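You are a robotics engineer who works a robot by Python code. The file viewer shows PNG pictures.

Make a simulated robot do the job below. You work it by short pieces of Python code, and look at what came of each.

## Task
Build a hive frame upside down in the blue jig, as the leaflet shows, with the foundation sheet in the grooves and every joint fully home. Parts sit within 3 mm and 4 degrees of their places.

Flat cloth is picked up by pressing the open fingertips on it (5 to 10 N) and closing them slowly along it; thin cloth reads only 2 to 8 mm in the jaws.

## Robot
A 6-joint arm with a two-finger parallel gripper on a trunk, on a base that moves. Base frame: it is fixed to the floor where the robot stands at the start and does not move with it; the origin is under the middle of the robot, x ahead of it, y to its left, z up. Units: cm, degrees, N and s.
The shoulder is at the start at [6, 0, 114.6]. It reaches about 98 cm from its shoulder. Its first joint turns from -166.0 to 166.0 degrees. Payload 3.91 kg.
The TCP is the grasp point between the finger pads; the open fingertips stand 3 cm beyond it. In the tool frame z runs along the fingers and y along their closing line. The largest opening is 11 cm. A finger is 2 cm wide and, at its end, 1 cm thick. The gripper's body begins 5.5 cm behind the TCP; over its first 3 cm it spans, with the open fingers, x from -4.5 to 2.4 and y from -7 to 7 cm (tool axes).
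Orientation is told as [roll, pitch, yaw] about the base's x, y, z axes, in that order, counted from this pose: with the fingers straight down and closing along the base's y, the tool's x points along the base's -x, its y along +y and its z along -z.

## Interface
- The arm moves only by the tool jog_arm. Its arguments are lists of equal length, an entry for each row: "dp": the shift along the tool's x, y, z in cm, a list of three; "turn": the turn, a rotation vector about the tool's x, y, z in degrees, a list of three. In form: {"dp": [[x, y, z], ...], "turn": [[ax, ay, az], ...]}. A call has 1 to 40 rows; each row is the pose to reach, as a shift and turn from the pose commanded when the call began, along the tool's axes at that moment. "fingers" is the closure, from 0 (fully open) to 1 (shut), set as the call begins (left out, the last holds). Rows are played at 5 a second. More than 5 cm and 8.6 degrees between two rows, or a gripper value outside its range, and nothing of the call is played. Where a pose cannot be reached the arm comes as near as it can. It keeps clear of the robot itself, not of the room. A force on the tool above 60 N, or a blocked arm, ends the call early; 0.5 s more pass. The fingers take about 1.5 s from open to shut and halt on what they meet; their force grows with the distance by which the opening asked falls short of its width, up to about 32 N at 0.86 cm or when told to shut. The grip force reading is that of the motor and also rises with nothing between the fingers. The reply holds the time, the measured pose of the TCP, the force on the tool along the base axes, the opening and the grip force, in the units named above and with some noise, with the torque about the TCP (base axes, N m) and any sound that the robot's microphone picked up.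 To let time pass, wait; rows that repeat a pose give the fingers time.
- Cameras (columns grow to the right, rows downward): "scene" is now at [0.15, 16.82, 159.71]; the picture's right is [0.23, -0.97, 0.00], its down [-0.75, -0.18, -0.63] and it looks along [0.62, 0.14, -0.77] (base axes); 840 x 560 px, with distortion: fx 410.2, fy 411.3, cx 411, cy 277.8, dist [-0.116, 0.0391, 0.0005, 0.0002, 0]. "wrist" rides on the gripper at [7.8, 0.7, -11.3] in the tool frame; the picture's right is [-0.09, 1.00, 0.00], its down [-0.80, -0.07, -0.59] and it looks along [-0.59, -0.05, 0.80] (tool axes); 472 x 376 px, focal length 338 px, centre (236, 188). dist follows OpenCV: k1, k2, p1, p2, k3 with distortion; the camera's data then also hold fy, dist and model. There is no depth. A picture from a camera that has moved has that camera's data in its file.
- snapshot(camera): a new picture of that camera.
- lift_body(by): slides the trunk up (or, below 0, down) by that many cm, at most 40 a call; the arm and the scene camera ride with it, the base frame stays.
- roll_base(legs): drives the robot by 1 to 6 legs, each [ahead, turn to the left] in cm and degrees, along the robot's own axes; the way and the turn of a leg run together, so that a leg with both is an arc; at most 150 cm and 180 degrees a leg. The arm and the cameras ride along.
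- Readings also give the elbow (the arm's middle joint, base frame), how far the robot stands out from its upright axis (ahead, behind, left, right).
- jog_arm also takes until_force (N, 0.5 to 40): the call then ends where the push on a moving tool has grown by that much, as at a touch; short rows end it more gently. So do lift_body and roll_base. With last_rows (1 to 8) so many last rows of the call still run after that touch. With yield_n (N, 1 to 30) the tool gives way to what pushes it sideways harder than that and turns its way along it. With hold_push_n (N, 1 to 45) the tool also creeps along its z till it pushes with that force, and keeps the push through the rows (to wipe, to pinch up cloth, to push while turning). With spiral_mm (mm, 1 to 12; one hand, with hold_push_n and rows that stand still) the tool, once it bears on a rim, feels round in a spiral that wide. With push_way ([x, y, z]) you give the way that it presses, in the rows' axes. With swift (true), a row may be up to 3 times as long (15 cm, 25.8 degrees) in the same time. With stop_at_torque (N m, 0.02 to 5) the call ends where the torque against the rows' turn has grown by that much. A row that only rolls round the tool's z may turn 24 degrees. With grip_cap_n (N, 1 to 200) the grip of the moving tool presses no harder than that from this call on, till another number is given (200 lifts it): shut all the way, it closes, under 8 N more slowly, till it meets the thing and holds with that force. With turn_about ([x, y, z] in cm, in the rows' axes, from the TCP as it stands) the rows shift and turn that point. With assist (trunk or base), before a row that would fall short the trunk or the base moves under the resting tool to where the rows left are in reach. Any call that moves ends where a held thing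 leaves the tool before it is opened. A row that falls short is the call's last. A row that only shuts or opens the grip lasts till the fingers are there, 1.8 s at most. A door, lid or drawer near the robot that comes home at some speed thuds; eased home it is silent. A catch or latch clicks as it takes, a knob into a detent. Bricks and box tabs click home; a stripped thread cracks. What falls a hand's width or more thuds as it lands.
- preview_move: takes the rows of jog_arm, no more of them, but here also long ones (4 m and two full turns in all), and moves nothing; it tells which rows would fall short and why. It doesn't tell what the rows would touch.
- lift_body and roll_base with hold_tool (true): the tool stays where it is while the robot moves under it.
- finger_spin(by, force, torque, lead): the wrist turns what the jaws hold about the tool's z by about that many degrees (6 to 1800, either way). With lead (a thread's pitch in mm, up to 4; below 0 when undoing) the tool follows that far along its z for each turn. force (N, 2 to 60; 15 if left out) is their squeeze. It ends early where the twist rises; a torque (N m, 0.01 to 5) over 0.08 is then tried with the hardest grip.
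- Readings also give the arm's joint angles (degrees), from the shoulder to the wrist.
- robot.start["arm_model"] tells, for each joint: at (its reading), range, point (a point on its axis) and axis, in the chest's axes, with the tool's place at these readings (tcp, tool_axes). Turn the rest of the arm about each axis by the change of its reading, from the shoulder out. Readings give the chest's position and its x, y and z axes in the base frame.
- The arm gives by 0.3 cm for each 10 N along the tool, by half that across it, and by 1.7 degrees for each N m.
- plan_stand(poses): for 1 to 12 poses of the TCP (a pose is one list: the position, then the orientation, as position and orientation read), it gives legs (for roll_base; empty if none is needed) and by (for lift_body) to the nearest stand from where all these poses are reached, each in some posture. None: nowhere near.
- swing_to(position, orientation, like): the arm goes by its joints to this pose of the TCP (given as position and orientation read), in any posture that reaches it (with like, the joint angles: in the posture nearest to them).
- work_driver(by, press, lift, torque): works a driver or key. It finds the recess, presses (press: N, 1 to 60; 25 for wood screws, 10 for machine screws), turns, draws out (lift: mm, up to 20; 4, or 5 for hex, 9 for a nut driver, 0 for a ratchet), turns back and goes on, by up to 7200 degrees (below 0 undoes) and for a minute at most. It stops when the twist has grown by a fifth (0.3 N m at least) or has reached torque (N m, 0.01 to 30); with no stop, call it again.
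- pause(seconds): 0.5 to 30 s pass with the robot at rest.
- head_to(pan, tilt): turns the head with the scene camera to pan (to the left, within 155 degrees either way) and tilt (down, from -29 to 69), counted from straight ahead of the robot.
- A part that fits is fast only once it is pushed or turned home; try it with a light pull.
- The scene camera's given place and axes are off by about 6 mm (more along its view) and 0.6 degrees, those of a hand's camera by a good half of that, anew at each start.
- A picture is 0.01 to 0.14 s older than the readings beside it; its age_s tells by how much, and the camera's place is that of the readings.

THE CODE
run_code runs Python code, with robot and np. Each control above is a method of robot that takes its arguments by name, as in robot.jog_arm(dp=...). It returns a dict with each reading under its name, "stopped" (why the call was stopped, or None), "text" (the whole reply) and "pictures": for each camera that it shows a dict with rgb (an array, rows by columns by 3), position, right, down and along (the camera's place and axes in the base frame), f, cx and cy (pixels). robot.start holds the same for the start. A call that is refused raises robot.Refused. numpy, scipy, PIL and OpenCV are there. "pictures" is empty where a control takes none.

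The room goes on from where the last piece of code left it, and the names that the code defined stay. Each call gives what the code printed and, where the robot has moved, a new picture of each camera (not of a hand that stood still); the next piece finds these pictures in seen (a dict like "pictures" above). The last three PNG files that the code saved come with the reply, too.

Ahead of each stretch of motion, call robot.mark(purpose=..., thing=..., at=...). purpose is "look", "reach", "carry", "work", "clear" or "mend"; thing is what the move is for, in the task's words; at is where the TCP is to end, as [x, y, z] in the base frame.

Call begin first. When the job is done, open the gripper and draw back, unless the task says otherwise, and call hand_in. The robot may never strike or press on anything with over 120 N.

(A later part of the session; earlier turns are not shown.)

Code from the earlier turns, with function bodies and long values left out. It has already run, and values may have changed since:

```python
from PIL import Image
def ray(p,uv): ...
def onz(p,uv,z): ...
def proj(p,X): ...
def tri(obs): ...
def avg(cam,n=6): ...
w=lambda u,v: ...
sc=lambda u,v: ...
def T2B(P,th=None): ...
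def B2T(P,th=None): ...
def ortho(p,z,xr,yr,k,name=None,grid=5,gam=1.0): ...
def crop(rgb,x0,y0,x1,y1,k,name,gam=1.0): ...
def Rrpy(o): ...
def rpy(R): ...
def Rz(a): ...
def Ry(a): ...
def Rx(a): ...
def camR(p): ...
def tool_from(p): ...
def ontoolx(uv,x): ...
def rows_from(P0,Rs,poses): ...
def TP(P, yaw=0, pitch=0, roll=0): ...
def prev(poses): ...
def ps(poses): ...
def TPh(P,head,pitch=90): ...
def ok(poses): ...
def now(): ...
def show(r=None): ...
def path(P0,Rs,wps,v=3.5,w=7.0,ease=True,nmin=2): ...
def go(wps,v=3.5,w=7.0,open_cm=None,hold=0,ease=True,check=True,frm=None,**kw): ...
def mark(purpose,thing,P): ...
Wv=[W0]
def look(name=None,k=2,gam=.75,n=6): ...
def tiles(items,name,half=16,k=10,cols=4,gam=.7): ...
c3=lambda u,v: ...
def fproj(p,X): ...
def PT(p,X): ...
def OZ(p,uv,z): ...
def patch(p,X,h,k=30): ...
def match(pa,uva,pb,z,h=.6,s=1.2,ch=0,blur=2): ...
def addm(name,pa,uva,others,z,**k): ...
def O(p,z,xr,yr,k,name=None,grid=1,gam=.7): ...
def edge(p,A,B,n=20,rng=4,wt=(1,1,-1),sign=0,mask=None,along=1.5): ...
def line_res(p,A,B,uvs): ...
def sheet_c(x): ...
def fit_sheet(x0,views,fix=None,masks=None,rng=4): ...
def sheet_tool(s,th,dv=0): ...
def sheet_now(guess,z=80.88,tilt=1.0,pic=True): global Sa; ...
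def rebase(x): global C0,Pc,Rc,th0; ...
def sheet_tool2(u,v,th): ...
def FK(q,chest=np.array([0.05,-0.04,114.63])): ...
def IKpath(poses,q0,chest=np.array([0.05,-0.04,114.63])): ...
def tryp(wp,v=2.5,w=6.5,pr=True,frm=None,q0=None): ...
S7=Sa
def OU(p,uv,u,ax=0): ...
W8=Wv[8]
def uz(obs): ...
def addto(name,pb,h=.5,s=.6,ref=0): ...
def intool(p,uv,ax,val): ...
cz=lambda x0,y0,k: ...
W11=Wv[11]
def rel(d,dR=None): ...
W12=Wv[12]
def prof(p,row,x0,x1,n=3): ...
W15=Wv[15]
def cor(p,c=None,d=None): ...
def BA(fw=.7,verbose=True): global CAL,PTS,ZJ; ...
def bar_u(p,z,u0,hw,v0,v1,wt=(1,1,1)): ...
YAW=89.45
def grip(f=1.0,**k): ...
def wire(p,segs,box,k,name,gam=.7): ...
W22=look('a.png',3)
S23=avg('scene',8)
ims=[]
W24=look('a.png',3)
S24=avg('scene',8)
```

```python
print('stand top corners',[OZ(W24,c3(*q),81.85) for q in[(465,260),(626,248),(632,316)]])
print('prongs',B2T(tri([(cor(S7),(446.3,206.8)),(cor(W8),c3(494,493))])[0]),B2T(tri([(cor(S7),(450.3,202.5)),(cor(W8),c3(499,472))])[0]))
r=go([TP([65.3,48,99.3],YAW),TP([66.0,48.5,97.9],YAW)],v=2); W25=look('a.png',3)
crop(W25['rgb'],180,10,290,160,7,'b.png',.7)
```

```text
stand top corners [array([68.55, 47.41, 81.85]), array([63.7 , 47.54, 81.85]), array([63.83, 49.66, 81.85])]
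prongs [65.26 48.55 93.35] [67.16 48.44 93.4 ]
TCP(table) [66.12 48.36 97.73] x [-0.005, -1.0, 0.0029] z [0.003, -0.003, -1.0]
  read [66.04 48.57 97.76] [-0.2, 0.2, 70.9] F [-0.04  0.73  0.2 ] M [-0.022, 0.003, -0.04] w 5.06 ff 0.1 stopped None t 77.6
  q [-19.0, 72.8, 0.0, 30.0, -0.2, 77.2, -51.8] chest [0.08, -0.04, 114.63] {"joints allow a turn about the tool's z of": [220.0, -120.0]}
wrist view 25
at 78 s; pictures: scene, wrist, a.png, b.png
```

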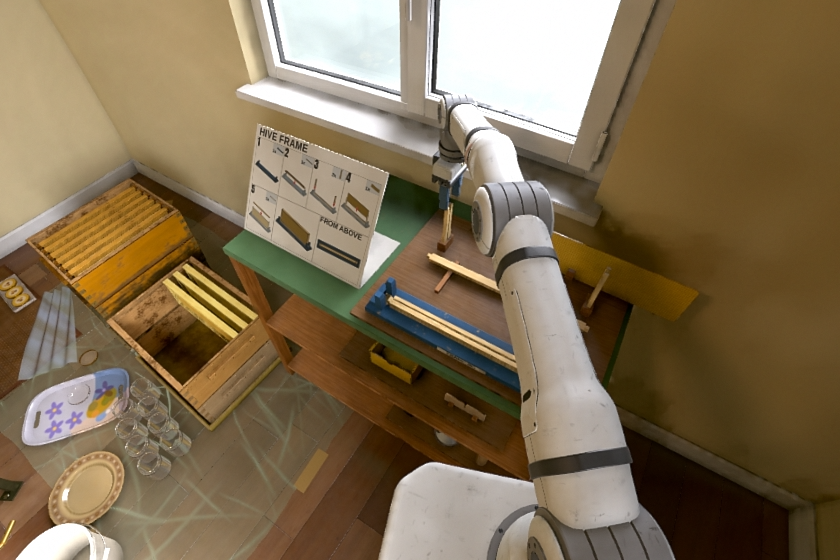

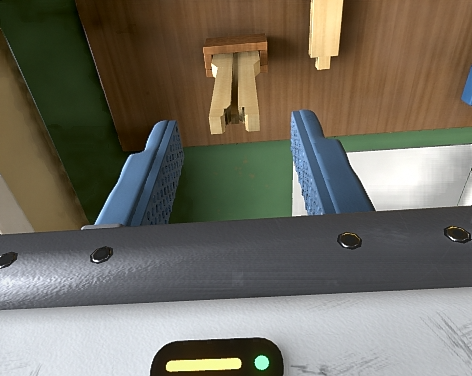

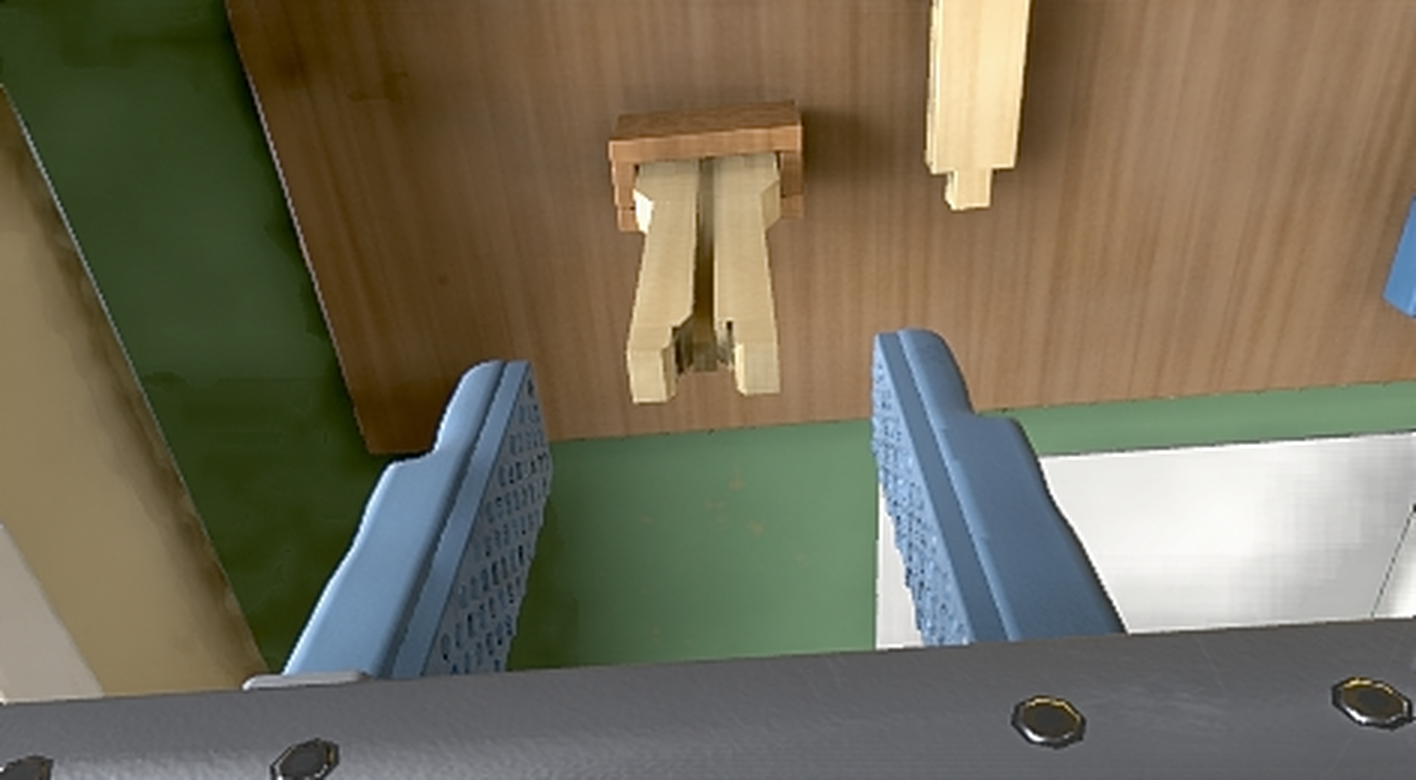

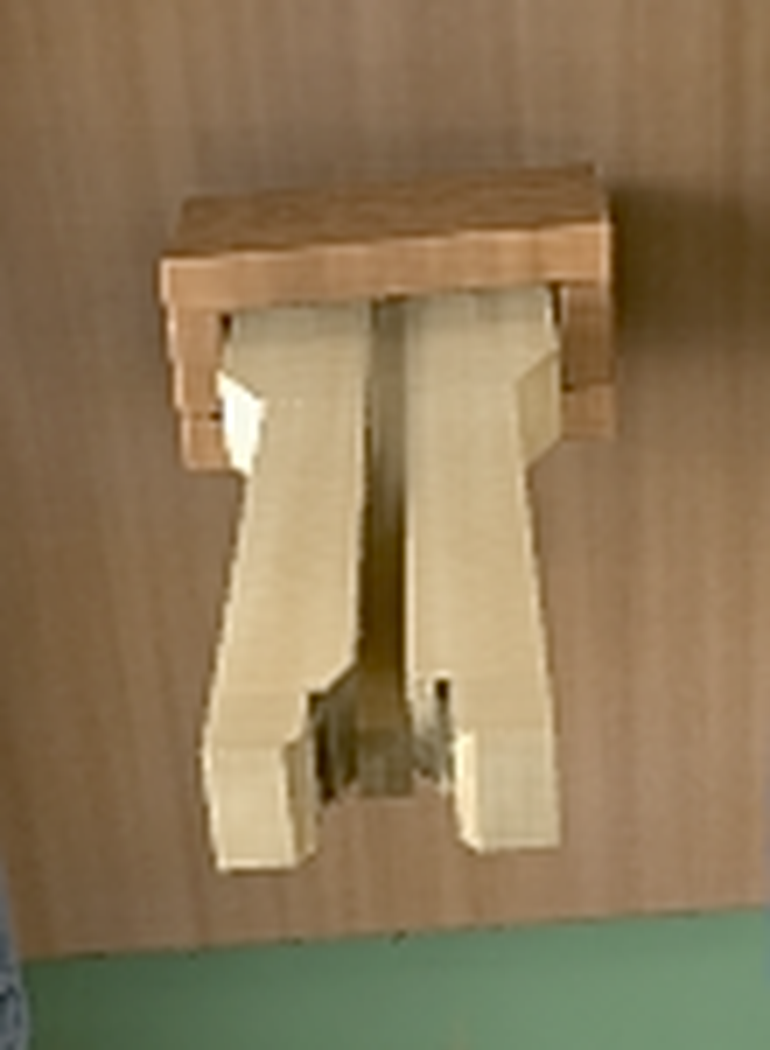

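```python
c=cz(180,10,7)
Q=np.array([OZ(W25,c(*q),93.4) for q in[(203,742),(556,725),(561,846),(217,870)]]); print(Q,Q.mean(0))
print('at stand',OZ(W25,c(233,313),81.85),OZ(W25,c(550,285),81.85))
print('tri top',B2T(tri([(cor(W25),c(520,788)),(cor(S7),(446.3,206.8)),(cor(W8),c3(494,493))])[0]))
cL=Q.mean(0)
r=go([TP([cL[0],cL[1]-.05,96.5],YAW),TP([cL[0],cL[1]-.05,92.9],YAW)],v=1.0,until_force=6)
W26=look('a.png',3)
```

```text
[[67.4  47.86 93.4 ]
 [64.93 47.95 93.4 ]
 [64.94 48.88 93.4 ]
 [67.43 48.85 93.4 ]] [66.18 48.39 93.4 ]
at stand [67.88 47.91 81.85] [64.41 47.92 81.85]
tri top [65.22 48.5  93.34]
TCP(table) [65.99 48.52 93.12] x [-0.007, -1.0, -0.0039] z [-0.0013, 0.0039, -1.0]
  read [65.92 48.53 93.12] [0.1, -0.2, 70.9] F [0.41 0.35 0.5 ] M [0.006, 0.013, 0.02] w 5.06 ff 0.1 stopped None t 80.2
  q [-18.9, 75.3, 0.0, 32.0, 0.3, 72.6, -52.0] chest [0.06, -0.04, 114.63] {"joints allow a turn about the tool's z of": [220.0, -120.0]}
wrist view 26
at 80 s; pictures: scene, wrist, a.png
```

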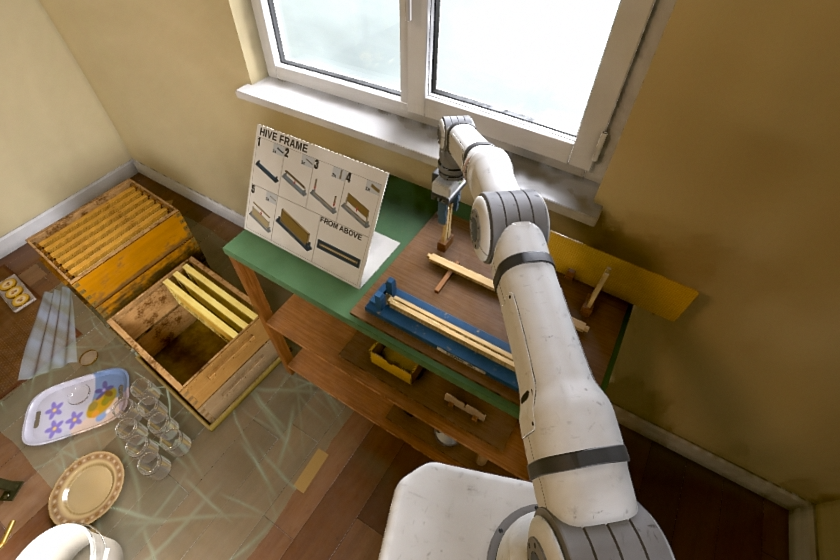

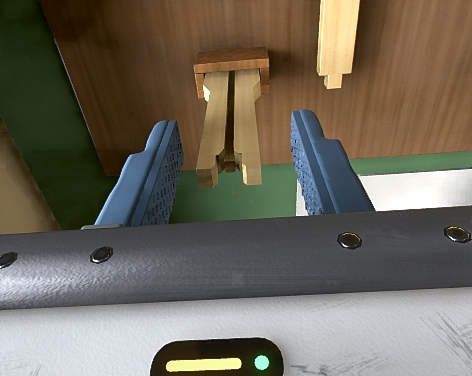

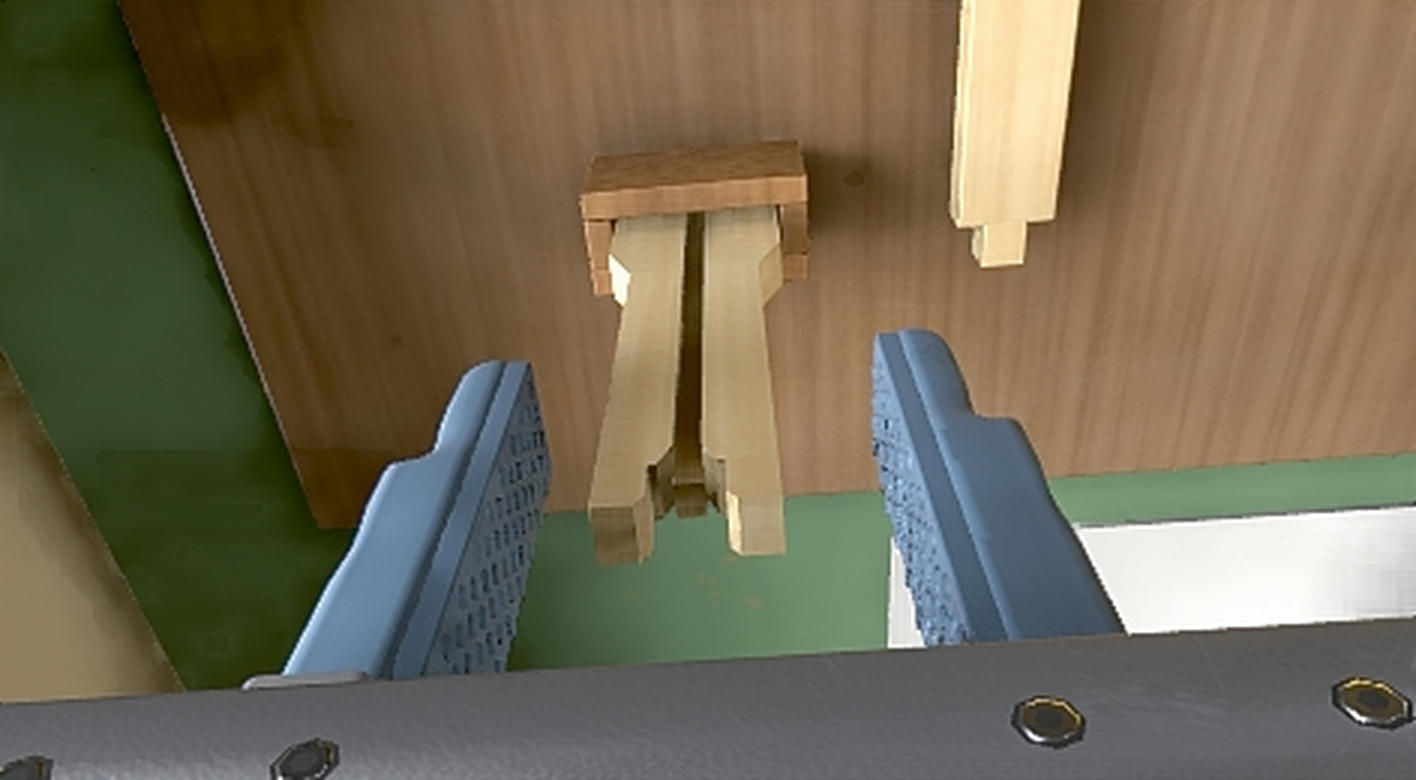

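```python
Q=np.array([intool(W26,c3(*q),2,-.28) for q in[(588,507),(782,497),(786,553),(597,564)]]); print(Q,Q.mean(0))
r=go([rel([.22,-.06,-.05])],open_cm=0,hold=5,ease=False)
W27=look()
assert 2.2<r['width']<2.8 and r['finger_force']>25
mark('carry','left side bar',[41.62,50.1,94.8])
r=go([rel([0,0,4.5])],v=.8,until_force=12); W28=look('a.png',3)
crop(W28['rgb'],185,35,290,200,6,'b.png',.7)
```

```text
[[ 0.39 -1.47 -0.28]
 [ 0.34  0.99 -0.28]
 [-0.53  1.   -0.28]
 [-0.5  -1.49 -0.28]] [-0.08 -0.24 -0.28]
TCP(table) [66.25 48.49 93.17] x [-0.0067, -1.0, -0.0043] z [-0.0006, 0.0043, -1.0]
  read [66.18 48.36 93.03] [0.2, -0.3, 71.0] F [ 0.35 -0.73  0.7 ] M [-0.003, 0.009, -0.02] w 2.46 ff 32.5 stopped None t 81.6
  q [-18.7, 76.1, 0.0, 30.4, 0.3, 73.4, -52.2] chest [0.06, -0.04, 114.63] {'mean force': [-0.26, 0.26, 0.76], "joints allow a turn about the tool's z of": [220.0, -120.0]}
wrist view 27
TCP(table) [66.4  48.63 97.31] x [-0.0069, -1.0, -0.0045] z [-0.0036, 0.0046, -1.0]
  read [66.29 48.65 97.43] [0.2, -0.2, 71.0] F [-0.7  0.5 -0.5] M [0.029, -0.022, 0.0] w 2.46 ff 32.0 stopped None t 84.0
  q [-18.8, 74.0, 0.0, 28.2, 0.3, 77.8, -52.1] chest [0.08, -0.03, 114.63] {"joints allow a turn about the tool's z of": [220.0, -120.0]}
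wrist view 28
at 84 s; pictures: scene, wrist, a.png, b.png
```

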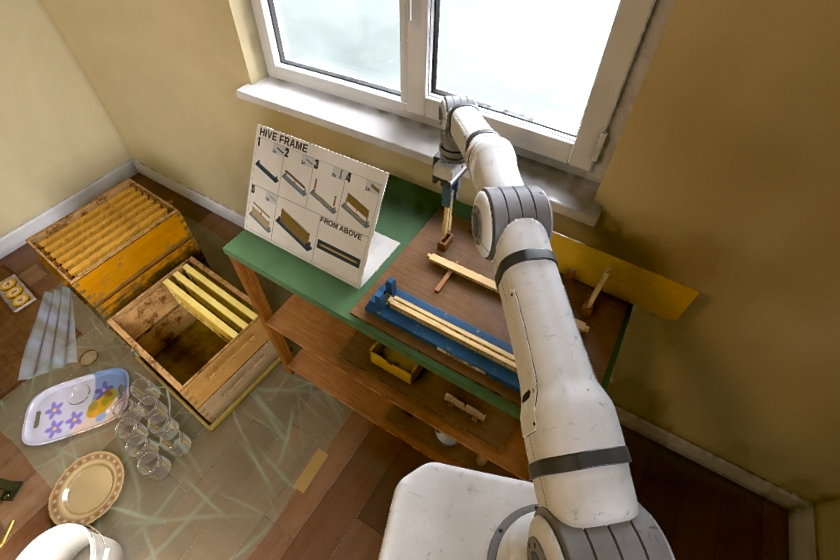

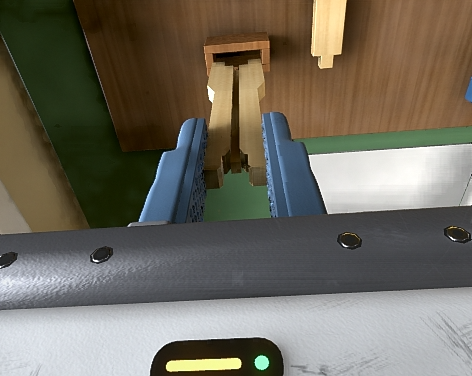

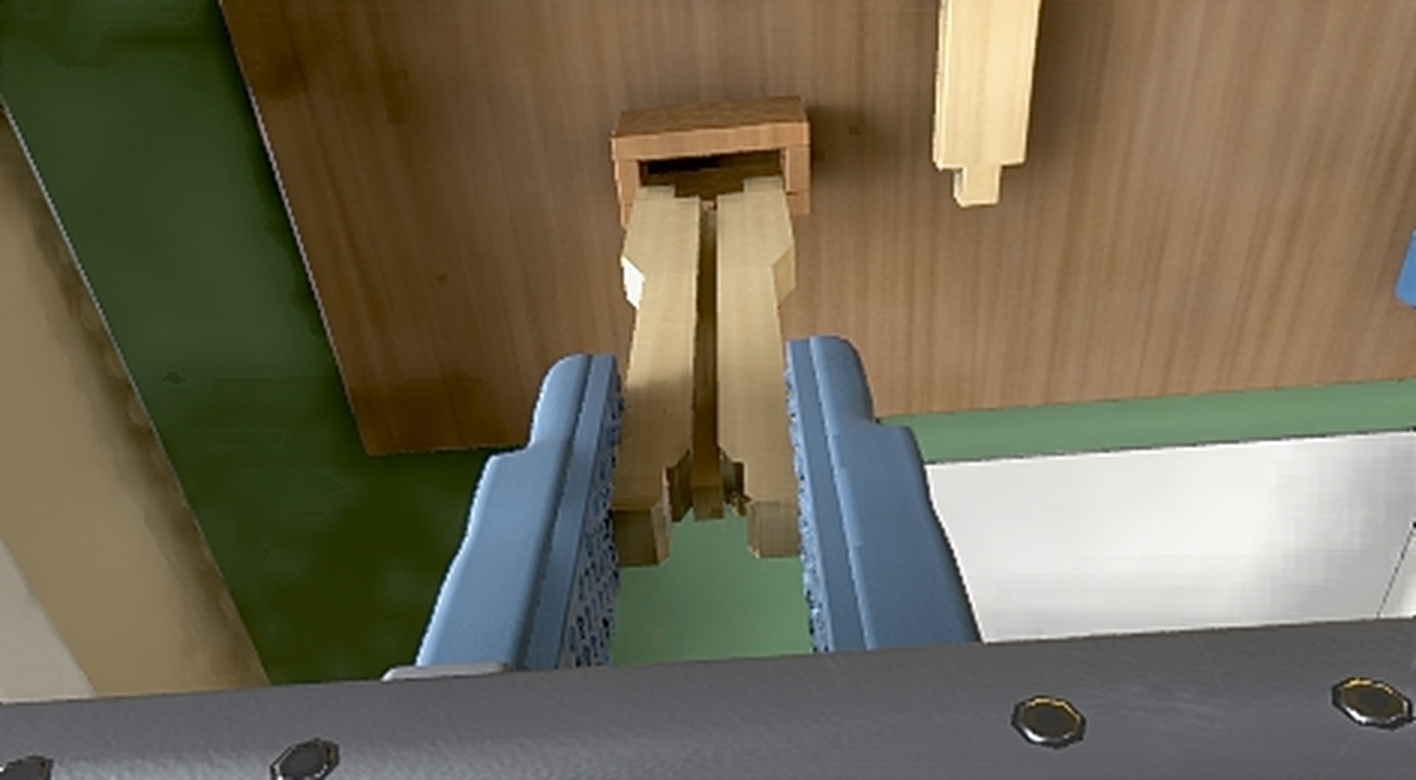

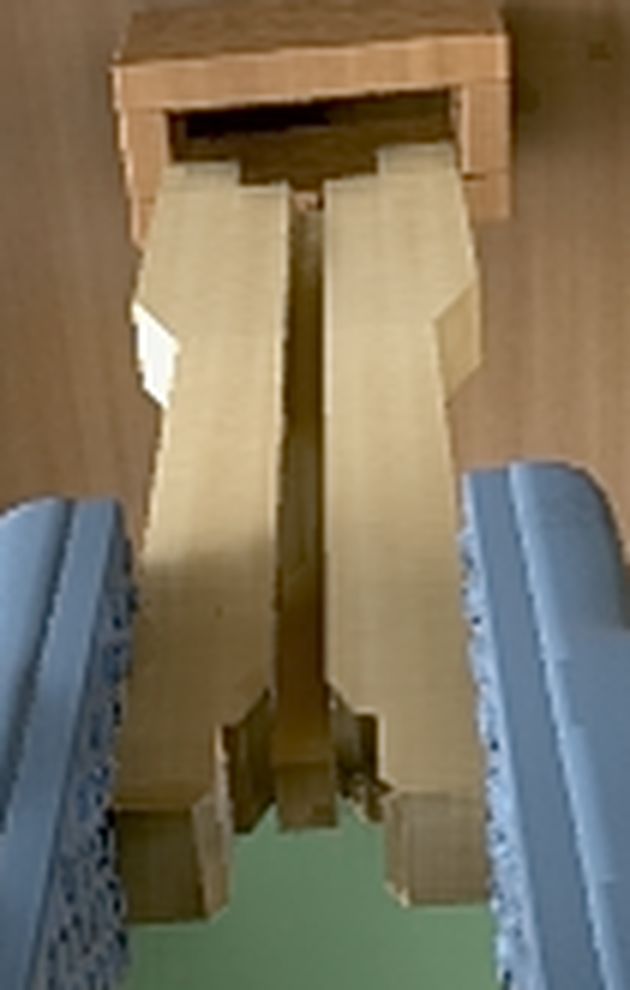

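```python
c=cz(185,35,6)
Q=np.array([intool(W28,c(*q),2,14.22) for q in[(170,167),(239,161),(377,149),(451,143)]]); print(Q,Q.mean(0))
print('floor',[intool(W28,c(*q),0,Q[:,0].mean()) for q in[(242,186),(288,183),(326,180),(377,176)]])
Q2=np.array([intool(W28,c(*q),2,-.3) for q in[(112,812),(487,793),(492,903),(130,922)]]); print(Q2,Q2.mean(0))
r=go([TP([64,48.7,101],YAW),TP([48,49.8,102.5],YAW),TP([41.8,50.0,102],YAW),TP([41.62,50.0,100.6],YAW)],v=2.8)
W29=look('a.png',3); crop(W29['rgb'],185,10,295,110,10,'b.png',.7)
```

```text
[[ 0.25 -1.64 14.22]
 [ 0.25 -0.8  14.22]
 [ 0.25  0.88 14.22]
 [ 0.24  1.78 14.22]] [ 0.25  0.06 14.22]
floor [array([ 0.25, -0.73, 13.19]), array([ 0.25, -0.19, 13.15]), array([ 0.25,  0.26, 13.13]), array([ 0.25,  0.85, 13.12])]
[[ 0.33 -1.19 -0.3 ]
 [ 0.27  1.19 -0.3 ]
 [-0.59  1.19 -0.3 ]
 [-0.54 -1.19 -0.3 ]] [-0.13  0.   -0.3 ]
TCP(table) [ 41.37  50.04 100.73] x [-0.0159, -0.9999, 0.003] z [0.0045, -0.003, -1.0]
  read [ 41.24  50.05 100.78] [-0.3, 0.1, 70.4] F [-0.89  0.12 -0.2 ] M [-0.029, 0.022, -0.01] w 2.46 ff 31.8 stopped None t 87.0
  q [-34.8, 41.1, 0.0, 89.1, -0.3, 49.8, -35.4] chest [0.06, -0.03, 114.63] {"joints allow a turn about the tool's z of": [200.0, -130.0]}
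wrist view 29
at 87 s; pictures: scene, wrist, a.png, b.png
```

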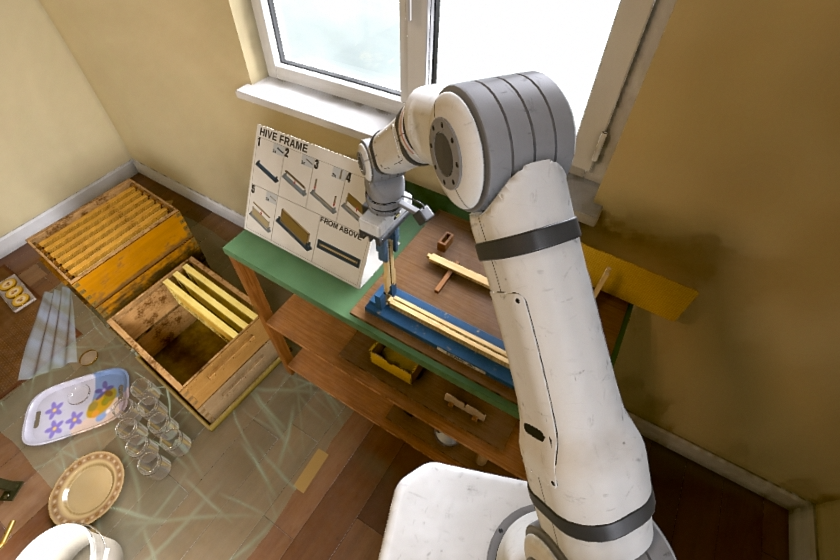

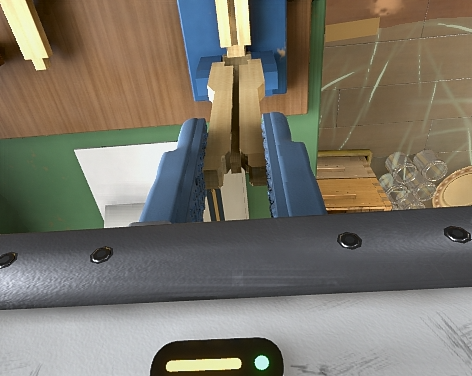

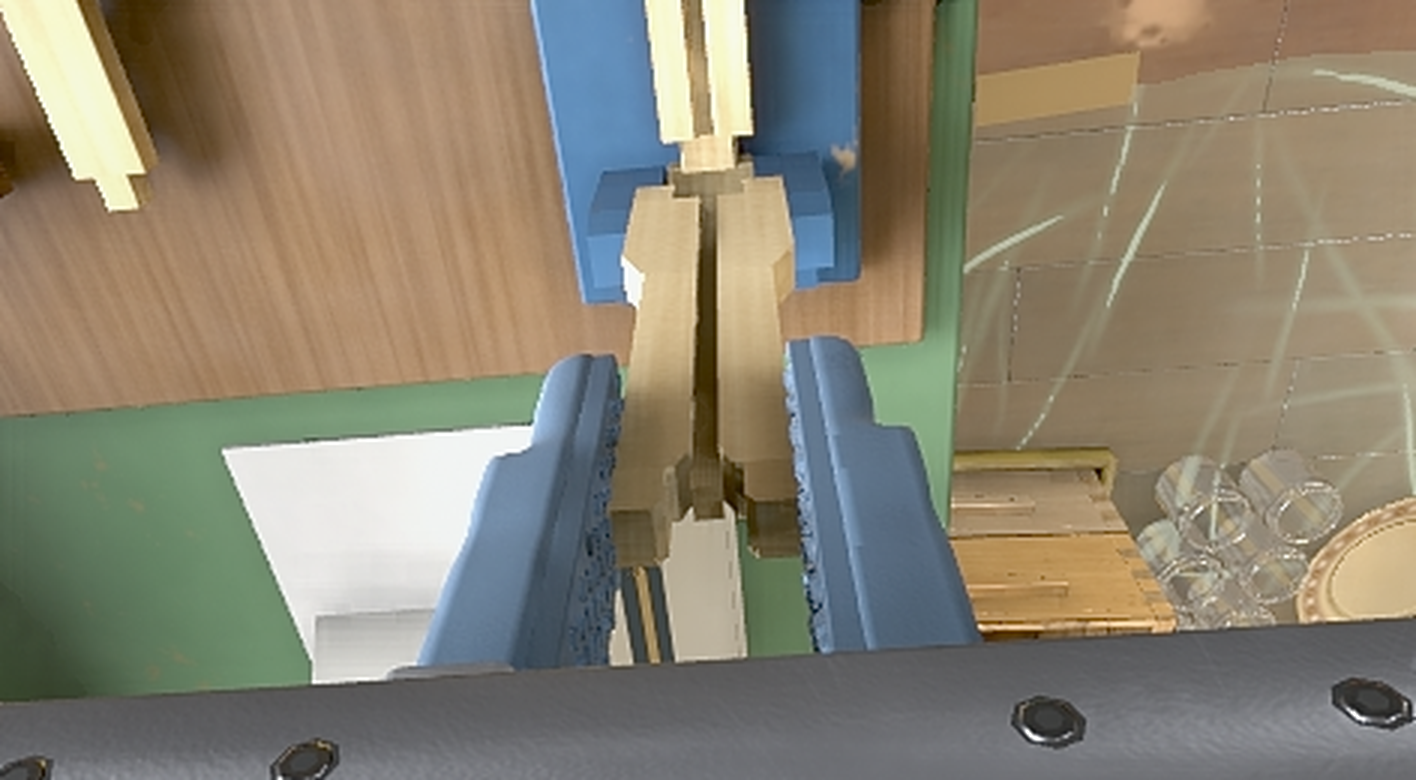

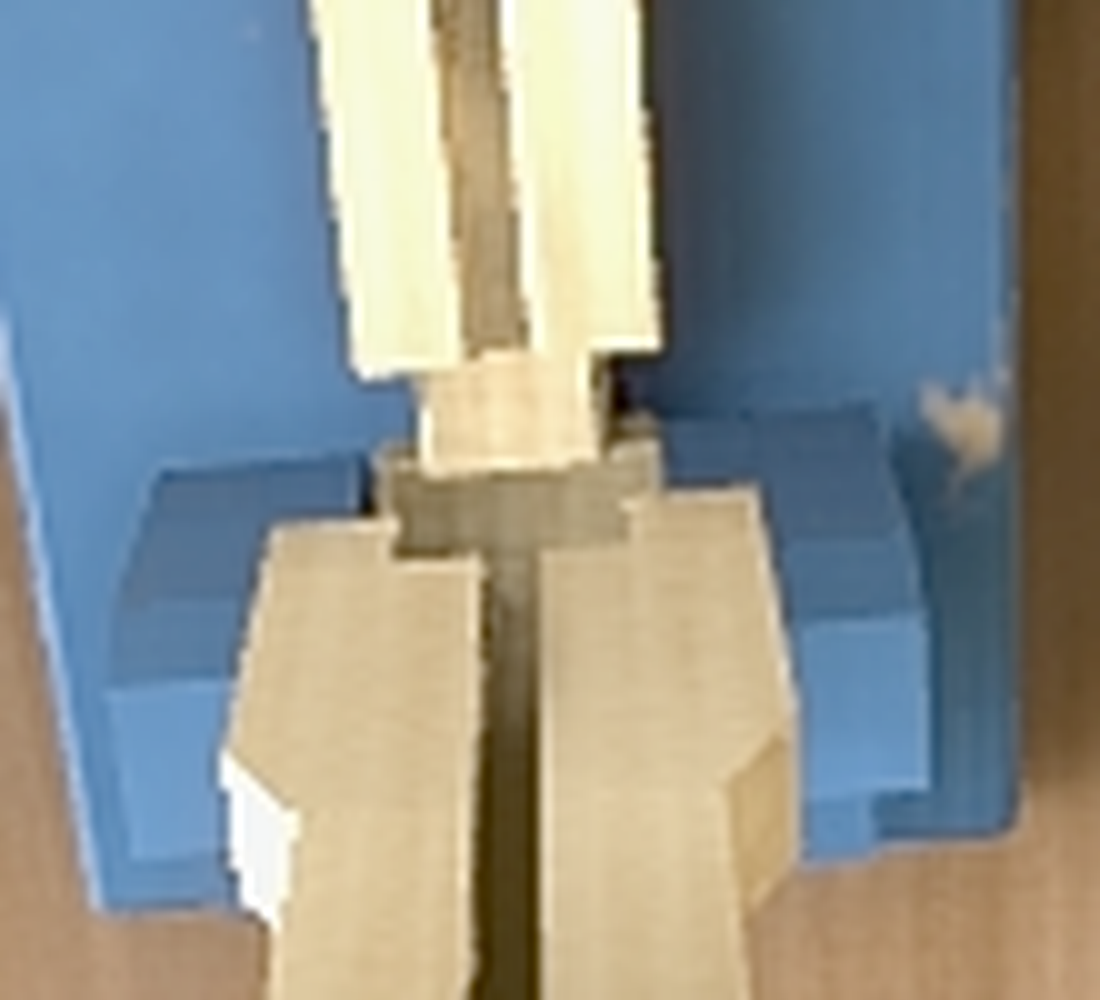

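```python
c=cz(185,10,10)
print('shoulder',OZ(W29,c(355,380),82.33),OZ(W29,c(661,350),82.33))
print('neck far end',OZ(W29,c(422,478),81.85),OZ(W29,c(597,463),81.85))
print('post feet',OZ(W29,c(160,470),80.53),OZ(W29,c(875,405),80.53))
def tp(x,p=None):
    P,R=now() if p is None else tool_from(p); return B2T(P+R@np.array(x))
print('fork inner face mid',tp([.25,.05,14.22],W29),'top',tp([.30,0,-.3],W29))
```

```text
shoulder [42.73 49.72 82.33] [40.18 49.74 82.33]
neck far end [42.29 50.69 81.85] [40.79 50.71 81.85]
post feet [44.69 50.73 80.53] [38.32 50.81 80.53]
fork inner face mid [41.38 49.75 86.51] top [ 41.36  49.74 101.03]
at 87 s; pictures: none, as the robot has not moved
```

```python
r=go([rel([.13,.05,-1],Rz(.3)),rel([.13,.05,-3.8],Rz(.35))],v=.5,until_force=6)
W30=look(); crop(W30['rgb'],195,30,280,95,13,'b.png',.8)
```

```text
TCP(table) [41.61 50.08 96.74] x [-0.0055, -1.0, 0.0044] z [0.0036, -0.0045, -1.0]
  read [41.66 50.17 96.79] [-0.2, 0.2, 70.8] F [-0.13  0.38  0.  ] M [0.022, 0.029, 0.01] w 2.46 ff 31.5 stopped None t 89.2
  q [-34.6, 44.7, 0.0, 89.3, -0.3, 46.0, -36.0] chest [0.06, -0.04, 114.63] {"joints allow a turn about the tool's z of": [200.0, -130.0]}
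wrist view 30
at 89 s; pictures: scene, wrist, b.png
```

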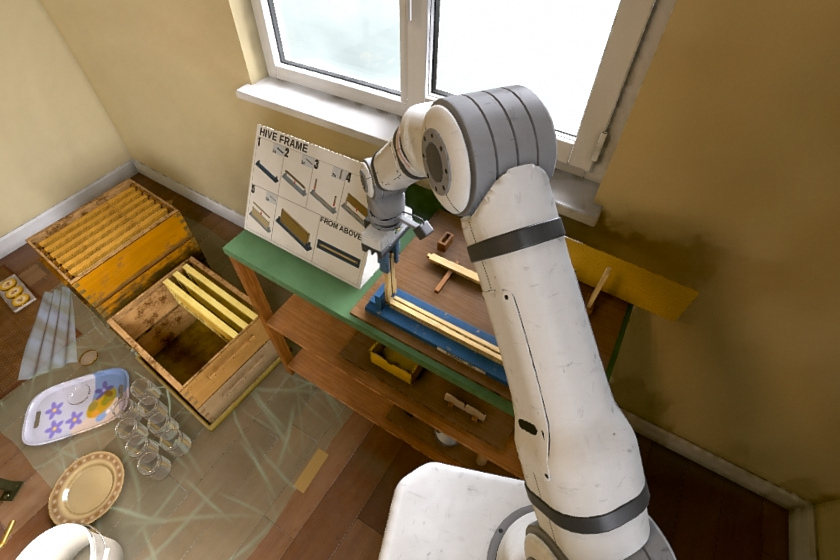

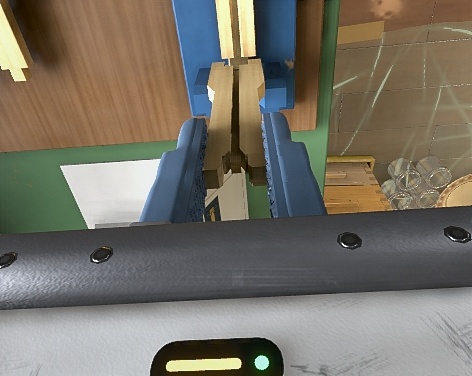

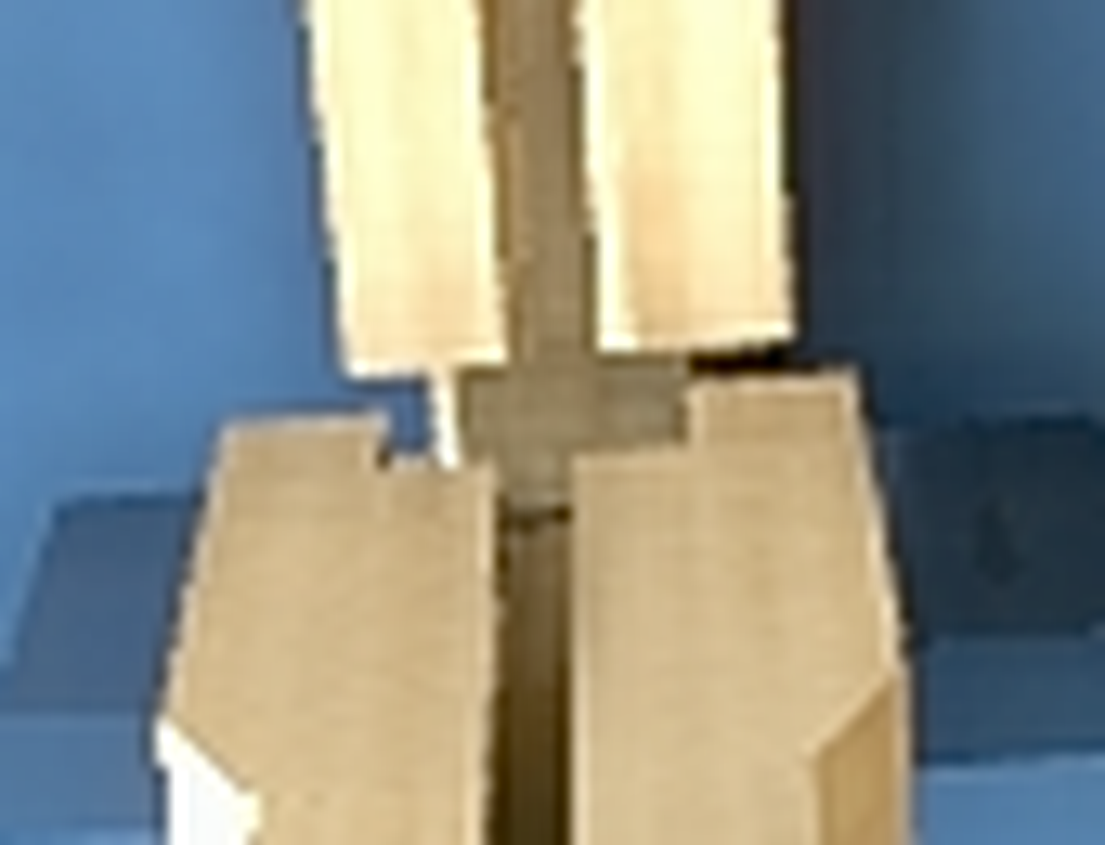

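```python
mark('work','left side bar',[41.45,50.1,94.9])
r=go([rel([-.16,-.03,-.25]),rel([-.16,-.03,-2.2])],v=.15,ease=False,until_force=8)
W31=look(); crop(W31['rgb'],195,30,280,95,13,'b.png',.8)
```

```text
TCP(table) [41.33 49.96 94.73] x [-0.0058, -1.0, 0.001] z [0.007, -0.0011, -1.0]
  read [41.34 49.88 94.51] [-0.5, 0.1, 70.8] F [1.01 1.08 0.7 ] M [0.051, -0.088, 0.0] w 2.46 ff 31.8 stopped None t 92.9
  q [-34.8, 46.3, 0.0, 90.2, -0.5, 43.3, -35.7] chest [0.07, -0.03, 114.63] {"joints allow a turn about the tool's z of": [200.0, -130.0]}
wrist view 31
at 93 s; pictures: scene, wrist, b.png
```

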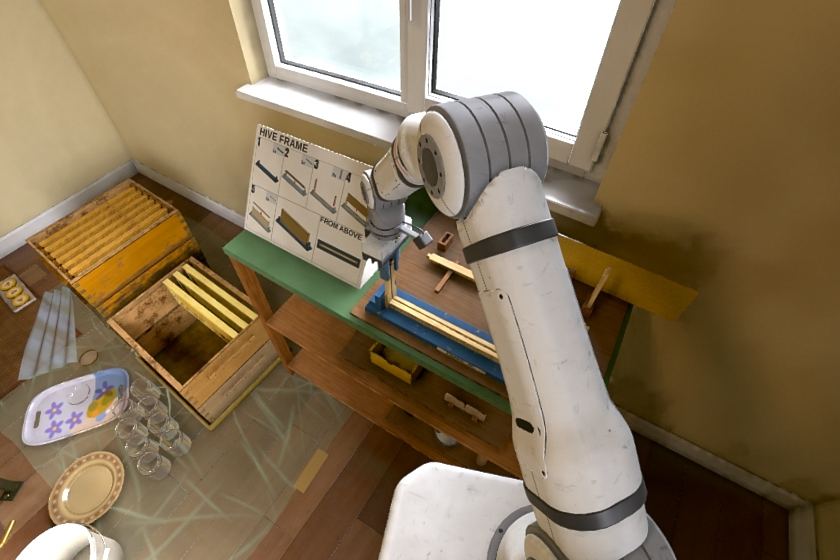

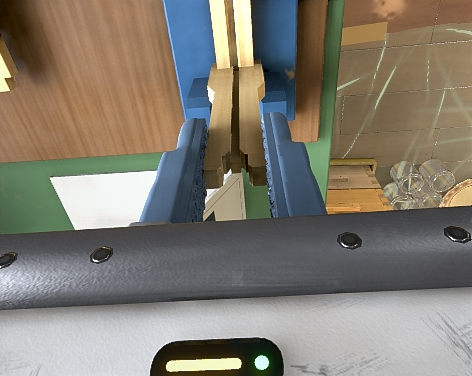

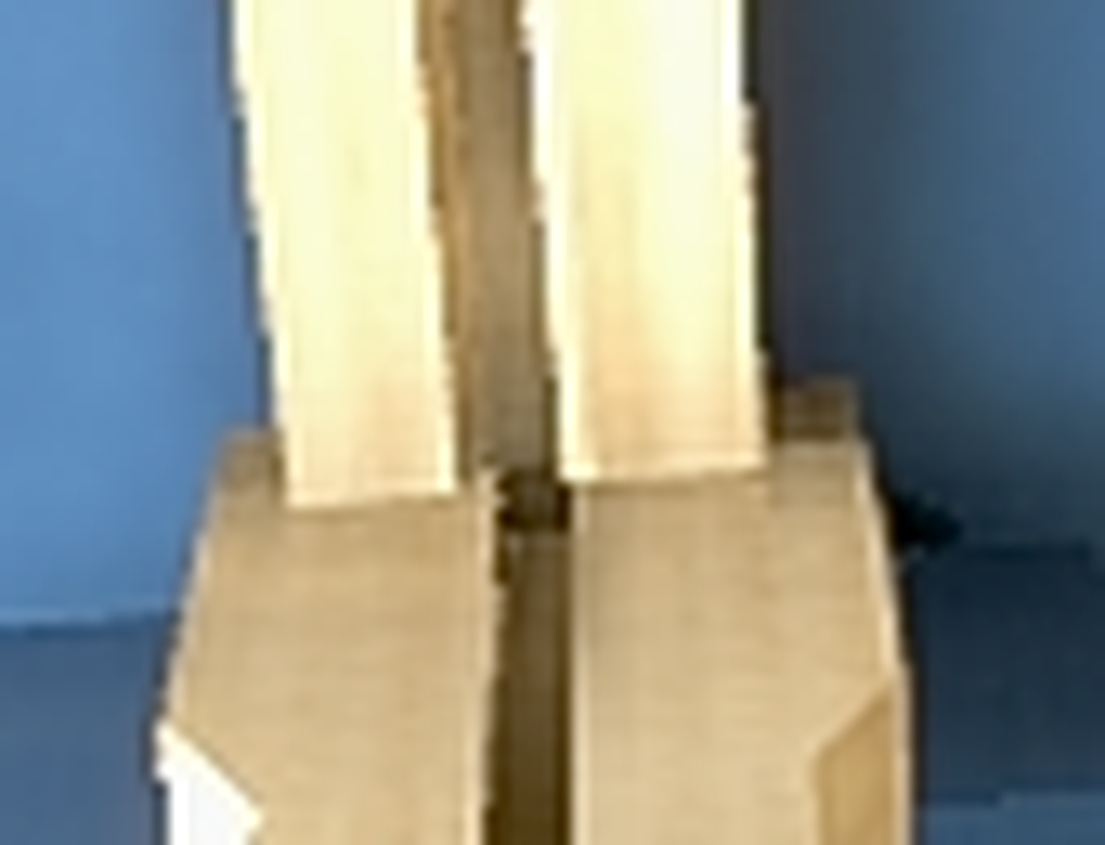

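```python
r=go([rel([.06,.03,-1.6])],v=.12,ease=False,until_force=20); print(r['text'])
W32=look('a.png',3); crop(W32['rgb'],195,30,280,95,13,'b.png',.8)
```

```text
TCP(table) [41.4  50.26 94.63] x [-0.0081, -1.0, 0.0006] z [0.0073, -0.0006, -1.0]
  read [41.38 50.07 94.43] [-0.3, 0.0, 70.9] F [0.72 1.62 5.1 ] M [0.035, -0.073, -0.03] w 2.4 ff 31.7 stopped stopped in row 12: the force on the tool changed by as much as was asked; the commanded pose now lies on the row's line, as far along as the tool got t 95.7
  q [-34.8, 46.7, 0.0, 89.8, -0.4, 43.3, -35.8] chest [0.04, -0.04, 114.62] {"joints allow a turn about the tool's z of": [200.0, -130.0], 'stopped in row 12': "the force on the tool changed by as much as was asked; the commanded pose now lies on the row's line, as far along as the tool got"}
time_s: 95.7
position: [55.28, 34.11, 94.43]
orientation: [-0.3, 0.0, 70.9]
force: [1.2, 1.3, 5.1]
moment: [0.01, -0.08, -0.03]
width: 2.4
finger_force: 31.7
joint angles: [-34.8, 46.7, 0.0, 89.8, -0.4, 43.3, -35.8]
elbow: [32.22, 18.06, 139.19]
joints allow a turn about the tool's z of: [200.0, -130.0]
trunk travel left (down, up): [-57.1, 3.9]
robot x, y, heading: [-0.14, -0.34, 0.1]
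stands out: [61.4, 26.0, 39.9, 26.3]
chest position: [0.04, -0.04, 114.62]
chest axes: [[1.0, 0.0, 0.0], [0.0, 1.0, 0.0], [0.0, 0.0, 1.0]]
head pan, tilt: [13.1, 50.7]
stopped in row 12: the force on the tool changed by as much as was asked; the commanded pose now lies on the row's line, as far along as the tool got
wrist view 32
at 96 s; pictures: scene, wrist, a.png, b.png
```

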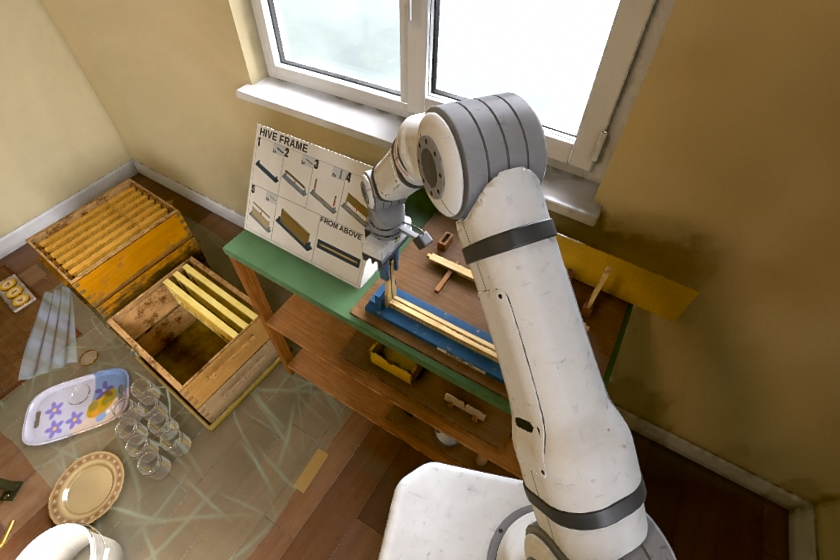

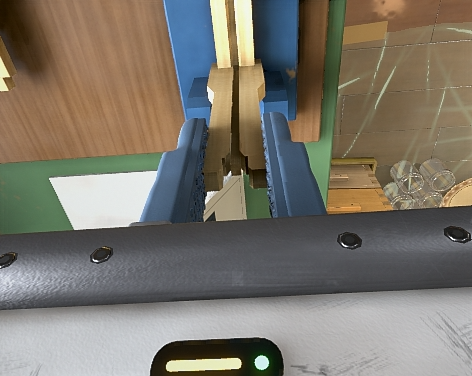

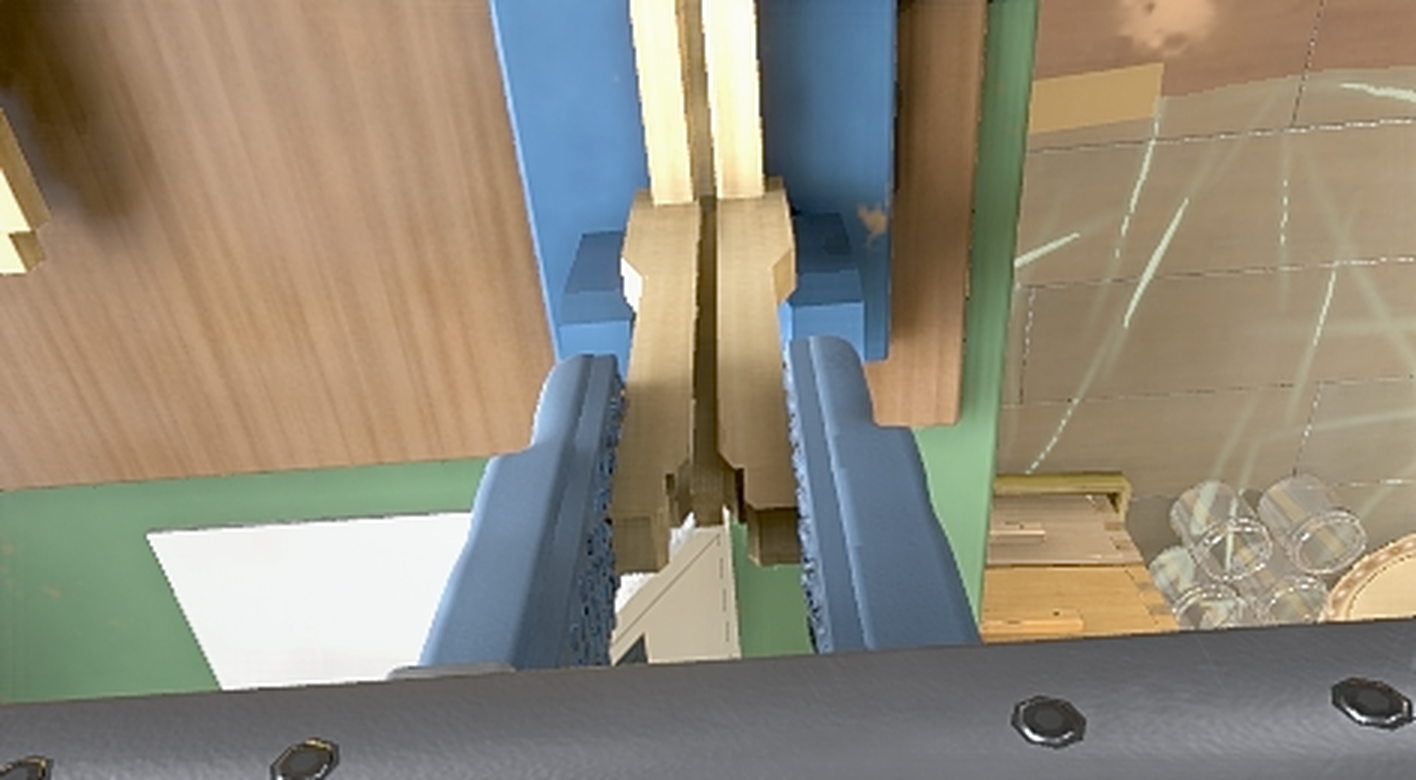

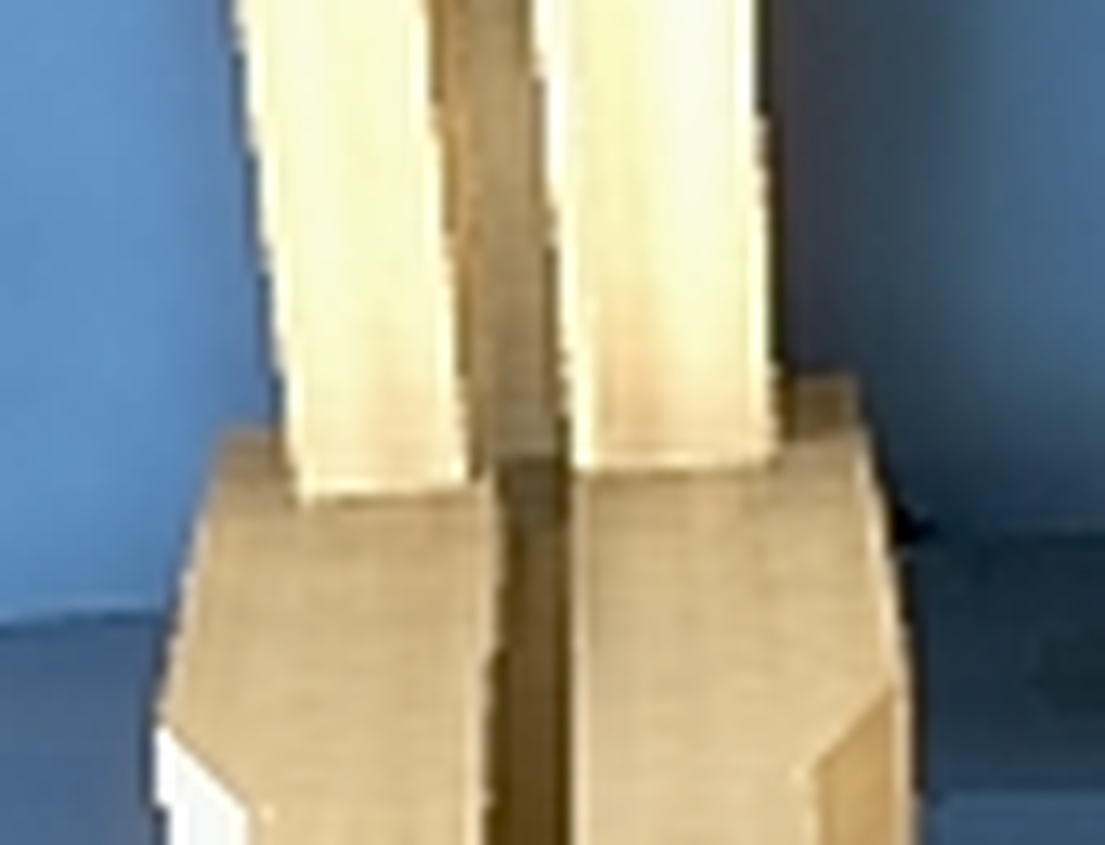

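```python
r=go([rel([.03,0,.55])],v=.12,ease=False,hold=2,until_force=9)
W33=look('a.png',3); crop(W33['rgb'],195,30,280,95,13,'b.png',.8)
```

```text
TCP(table) [41.48 49.96 95.04] x [-0.0066, -1.0, -0.0015] z [0.0042, 0.0014, -1.0]
  read [41.48 49.97 94.97] [-0.2, 0.0, 70.8] F [-0.57  0.76  0.2 ] M [0.139, -0.006, 0.0] w 2.4 ff 32.3 stopped None t 97.6
  q [-34.7, 46.2, 0.0, 90.0, -0.2, 43.7, -36.1] chest [0.06, -0.03, 114.63] {'mean force': [0.13, 0.86, 0.09], "joints allow a turn about the tool's z of": [200.0, -130.0]}
wrist view 33
at 98 s; pictures: scene, wrist, a.png, b.png
```

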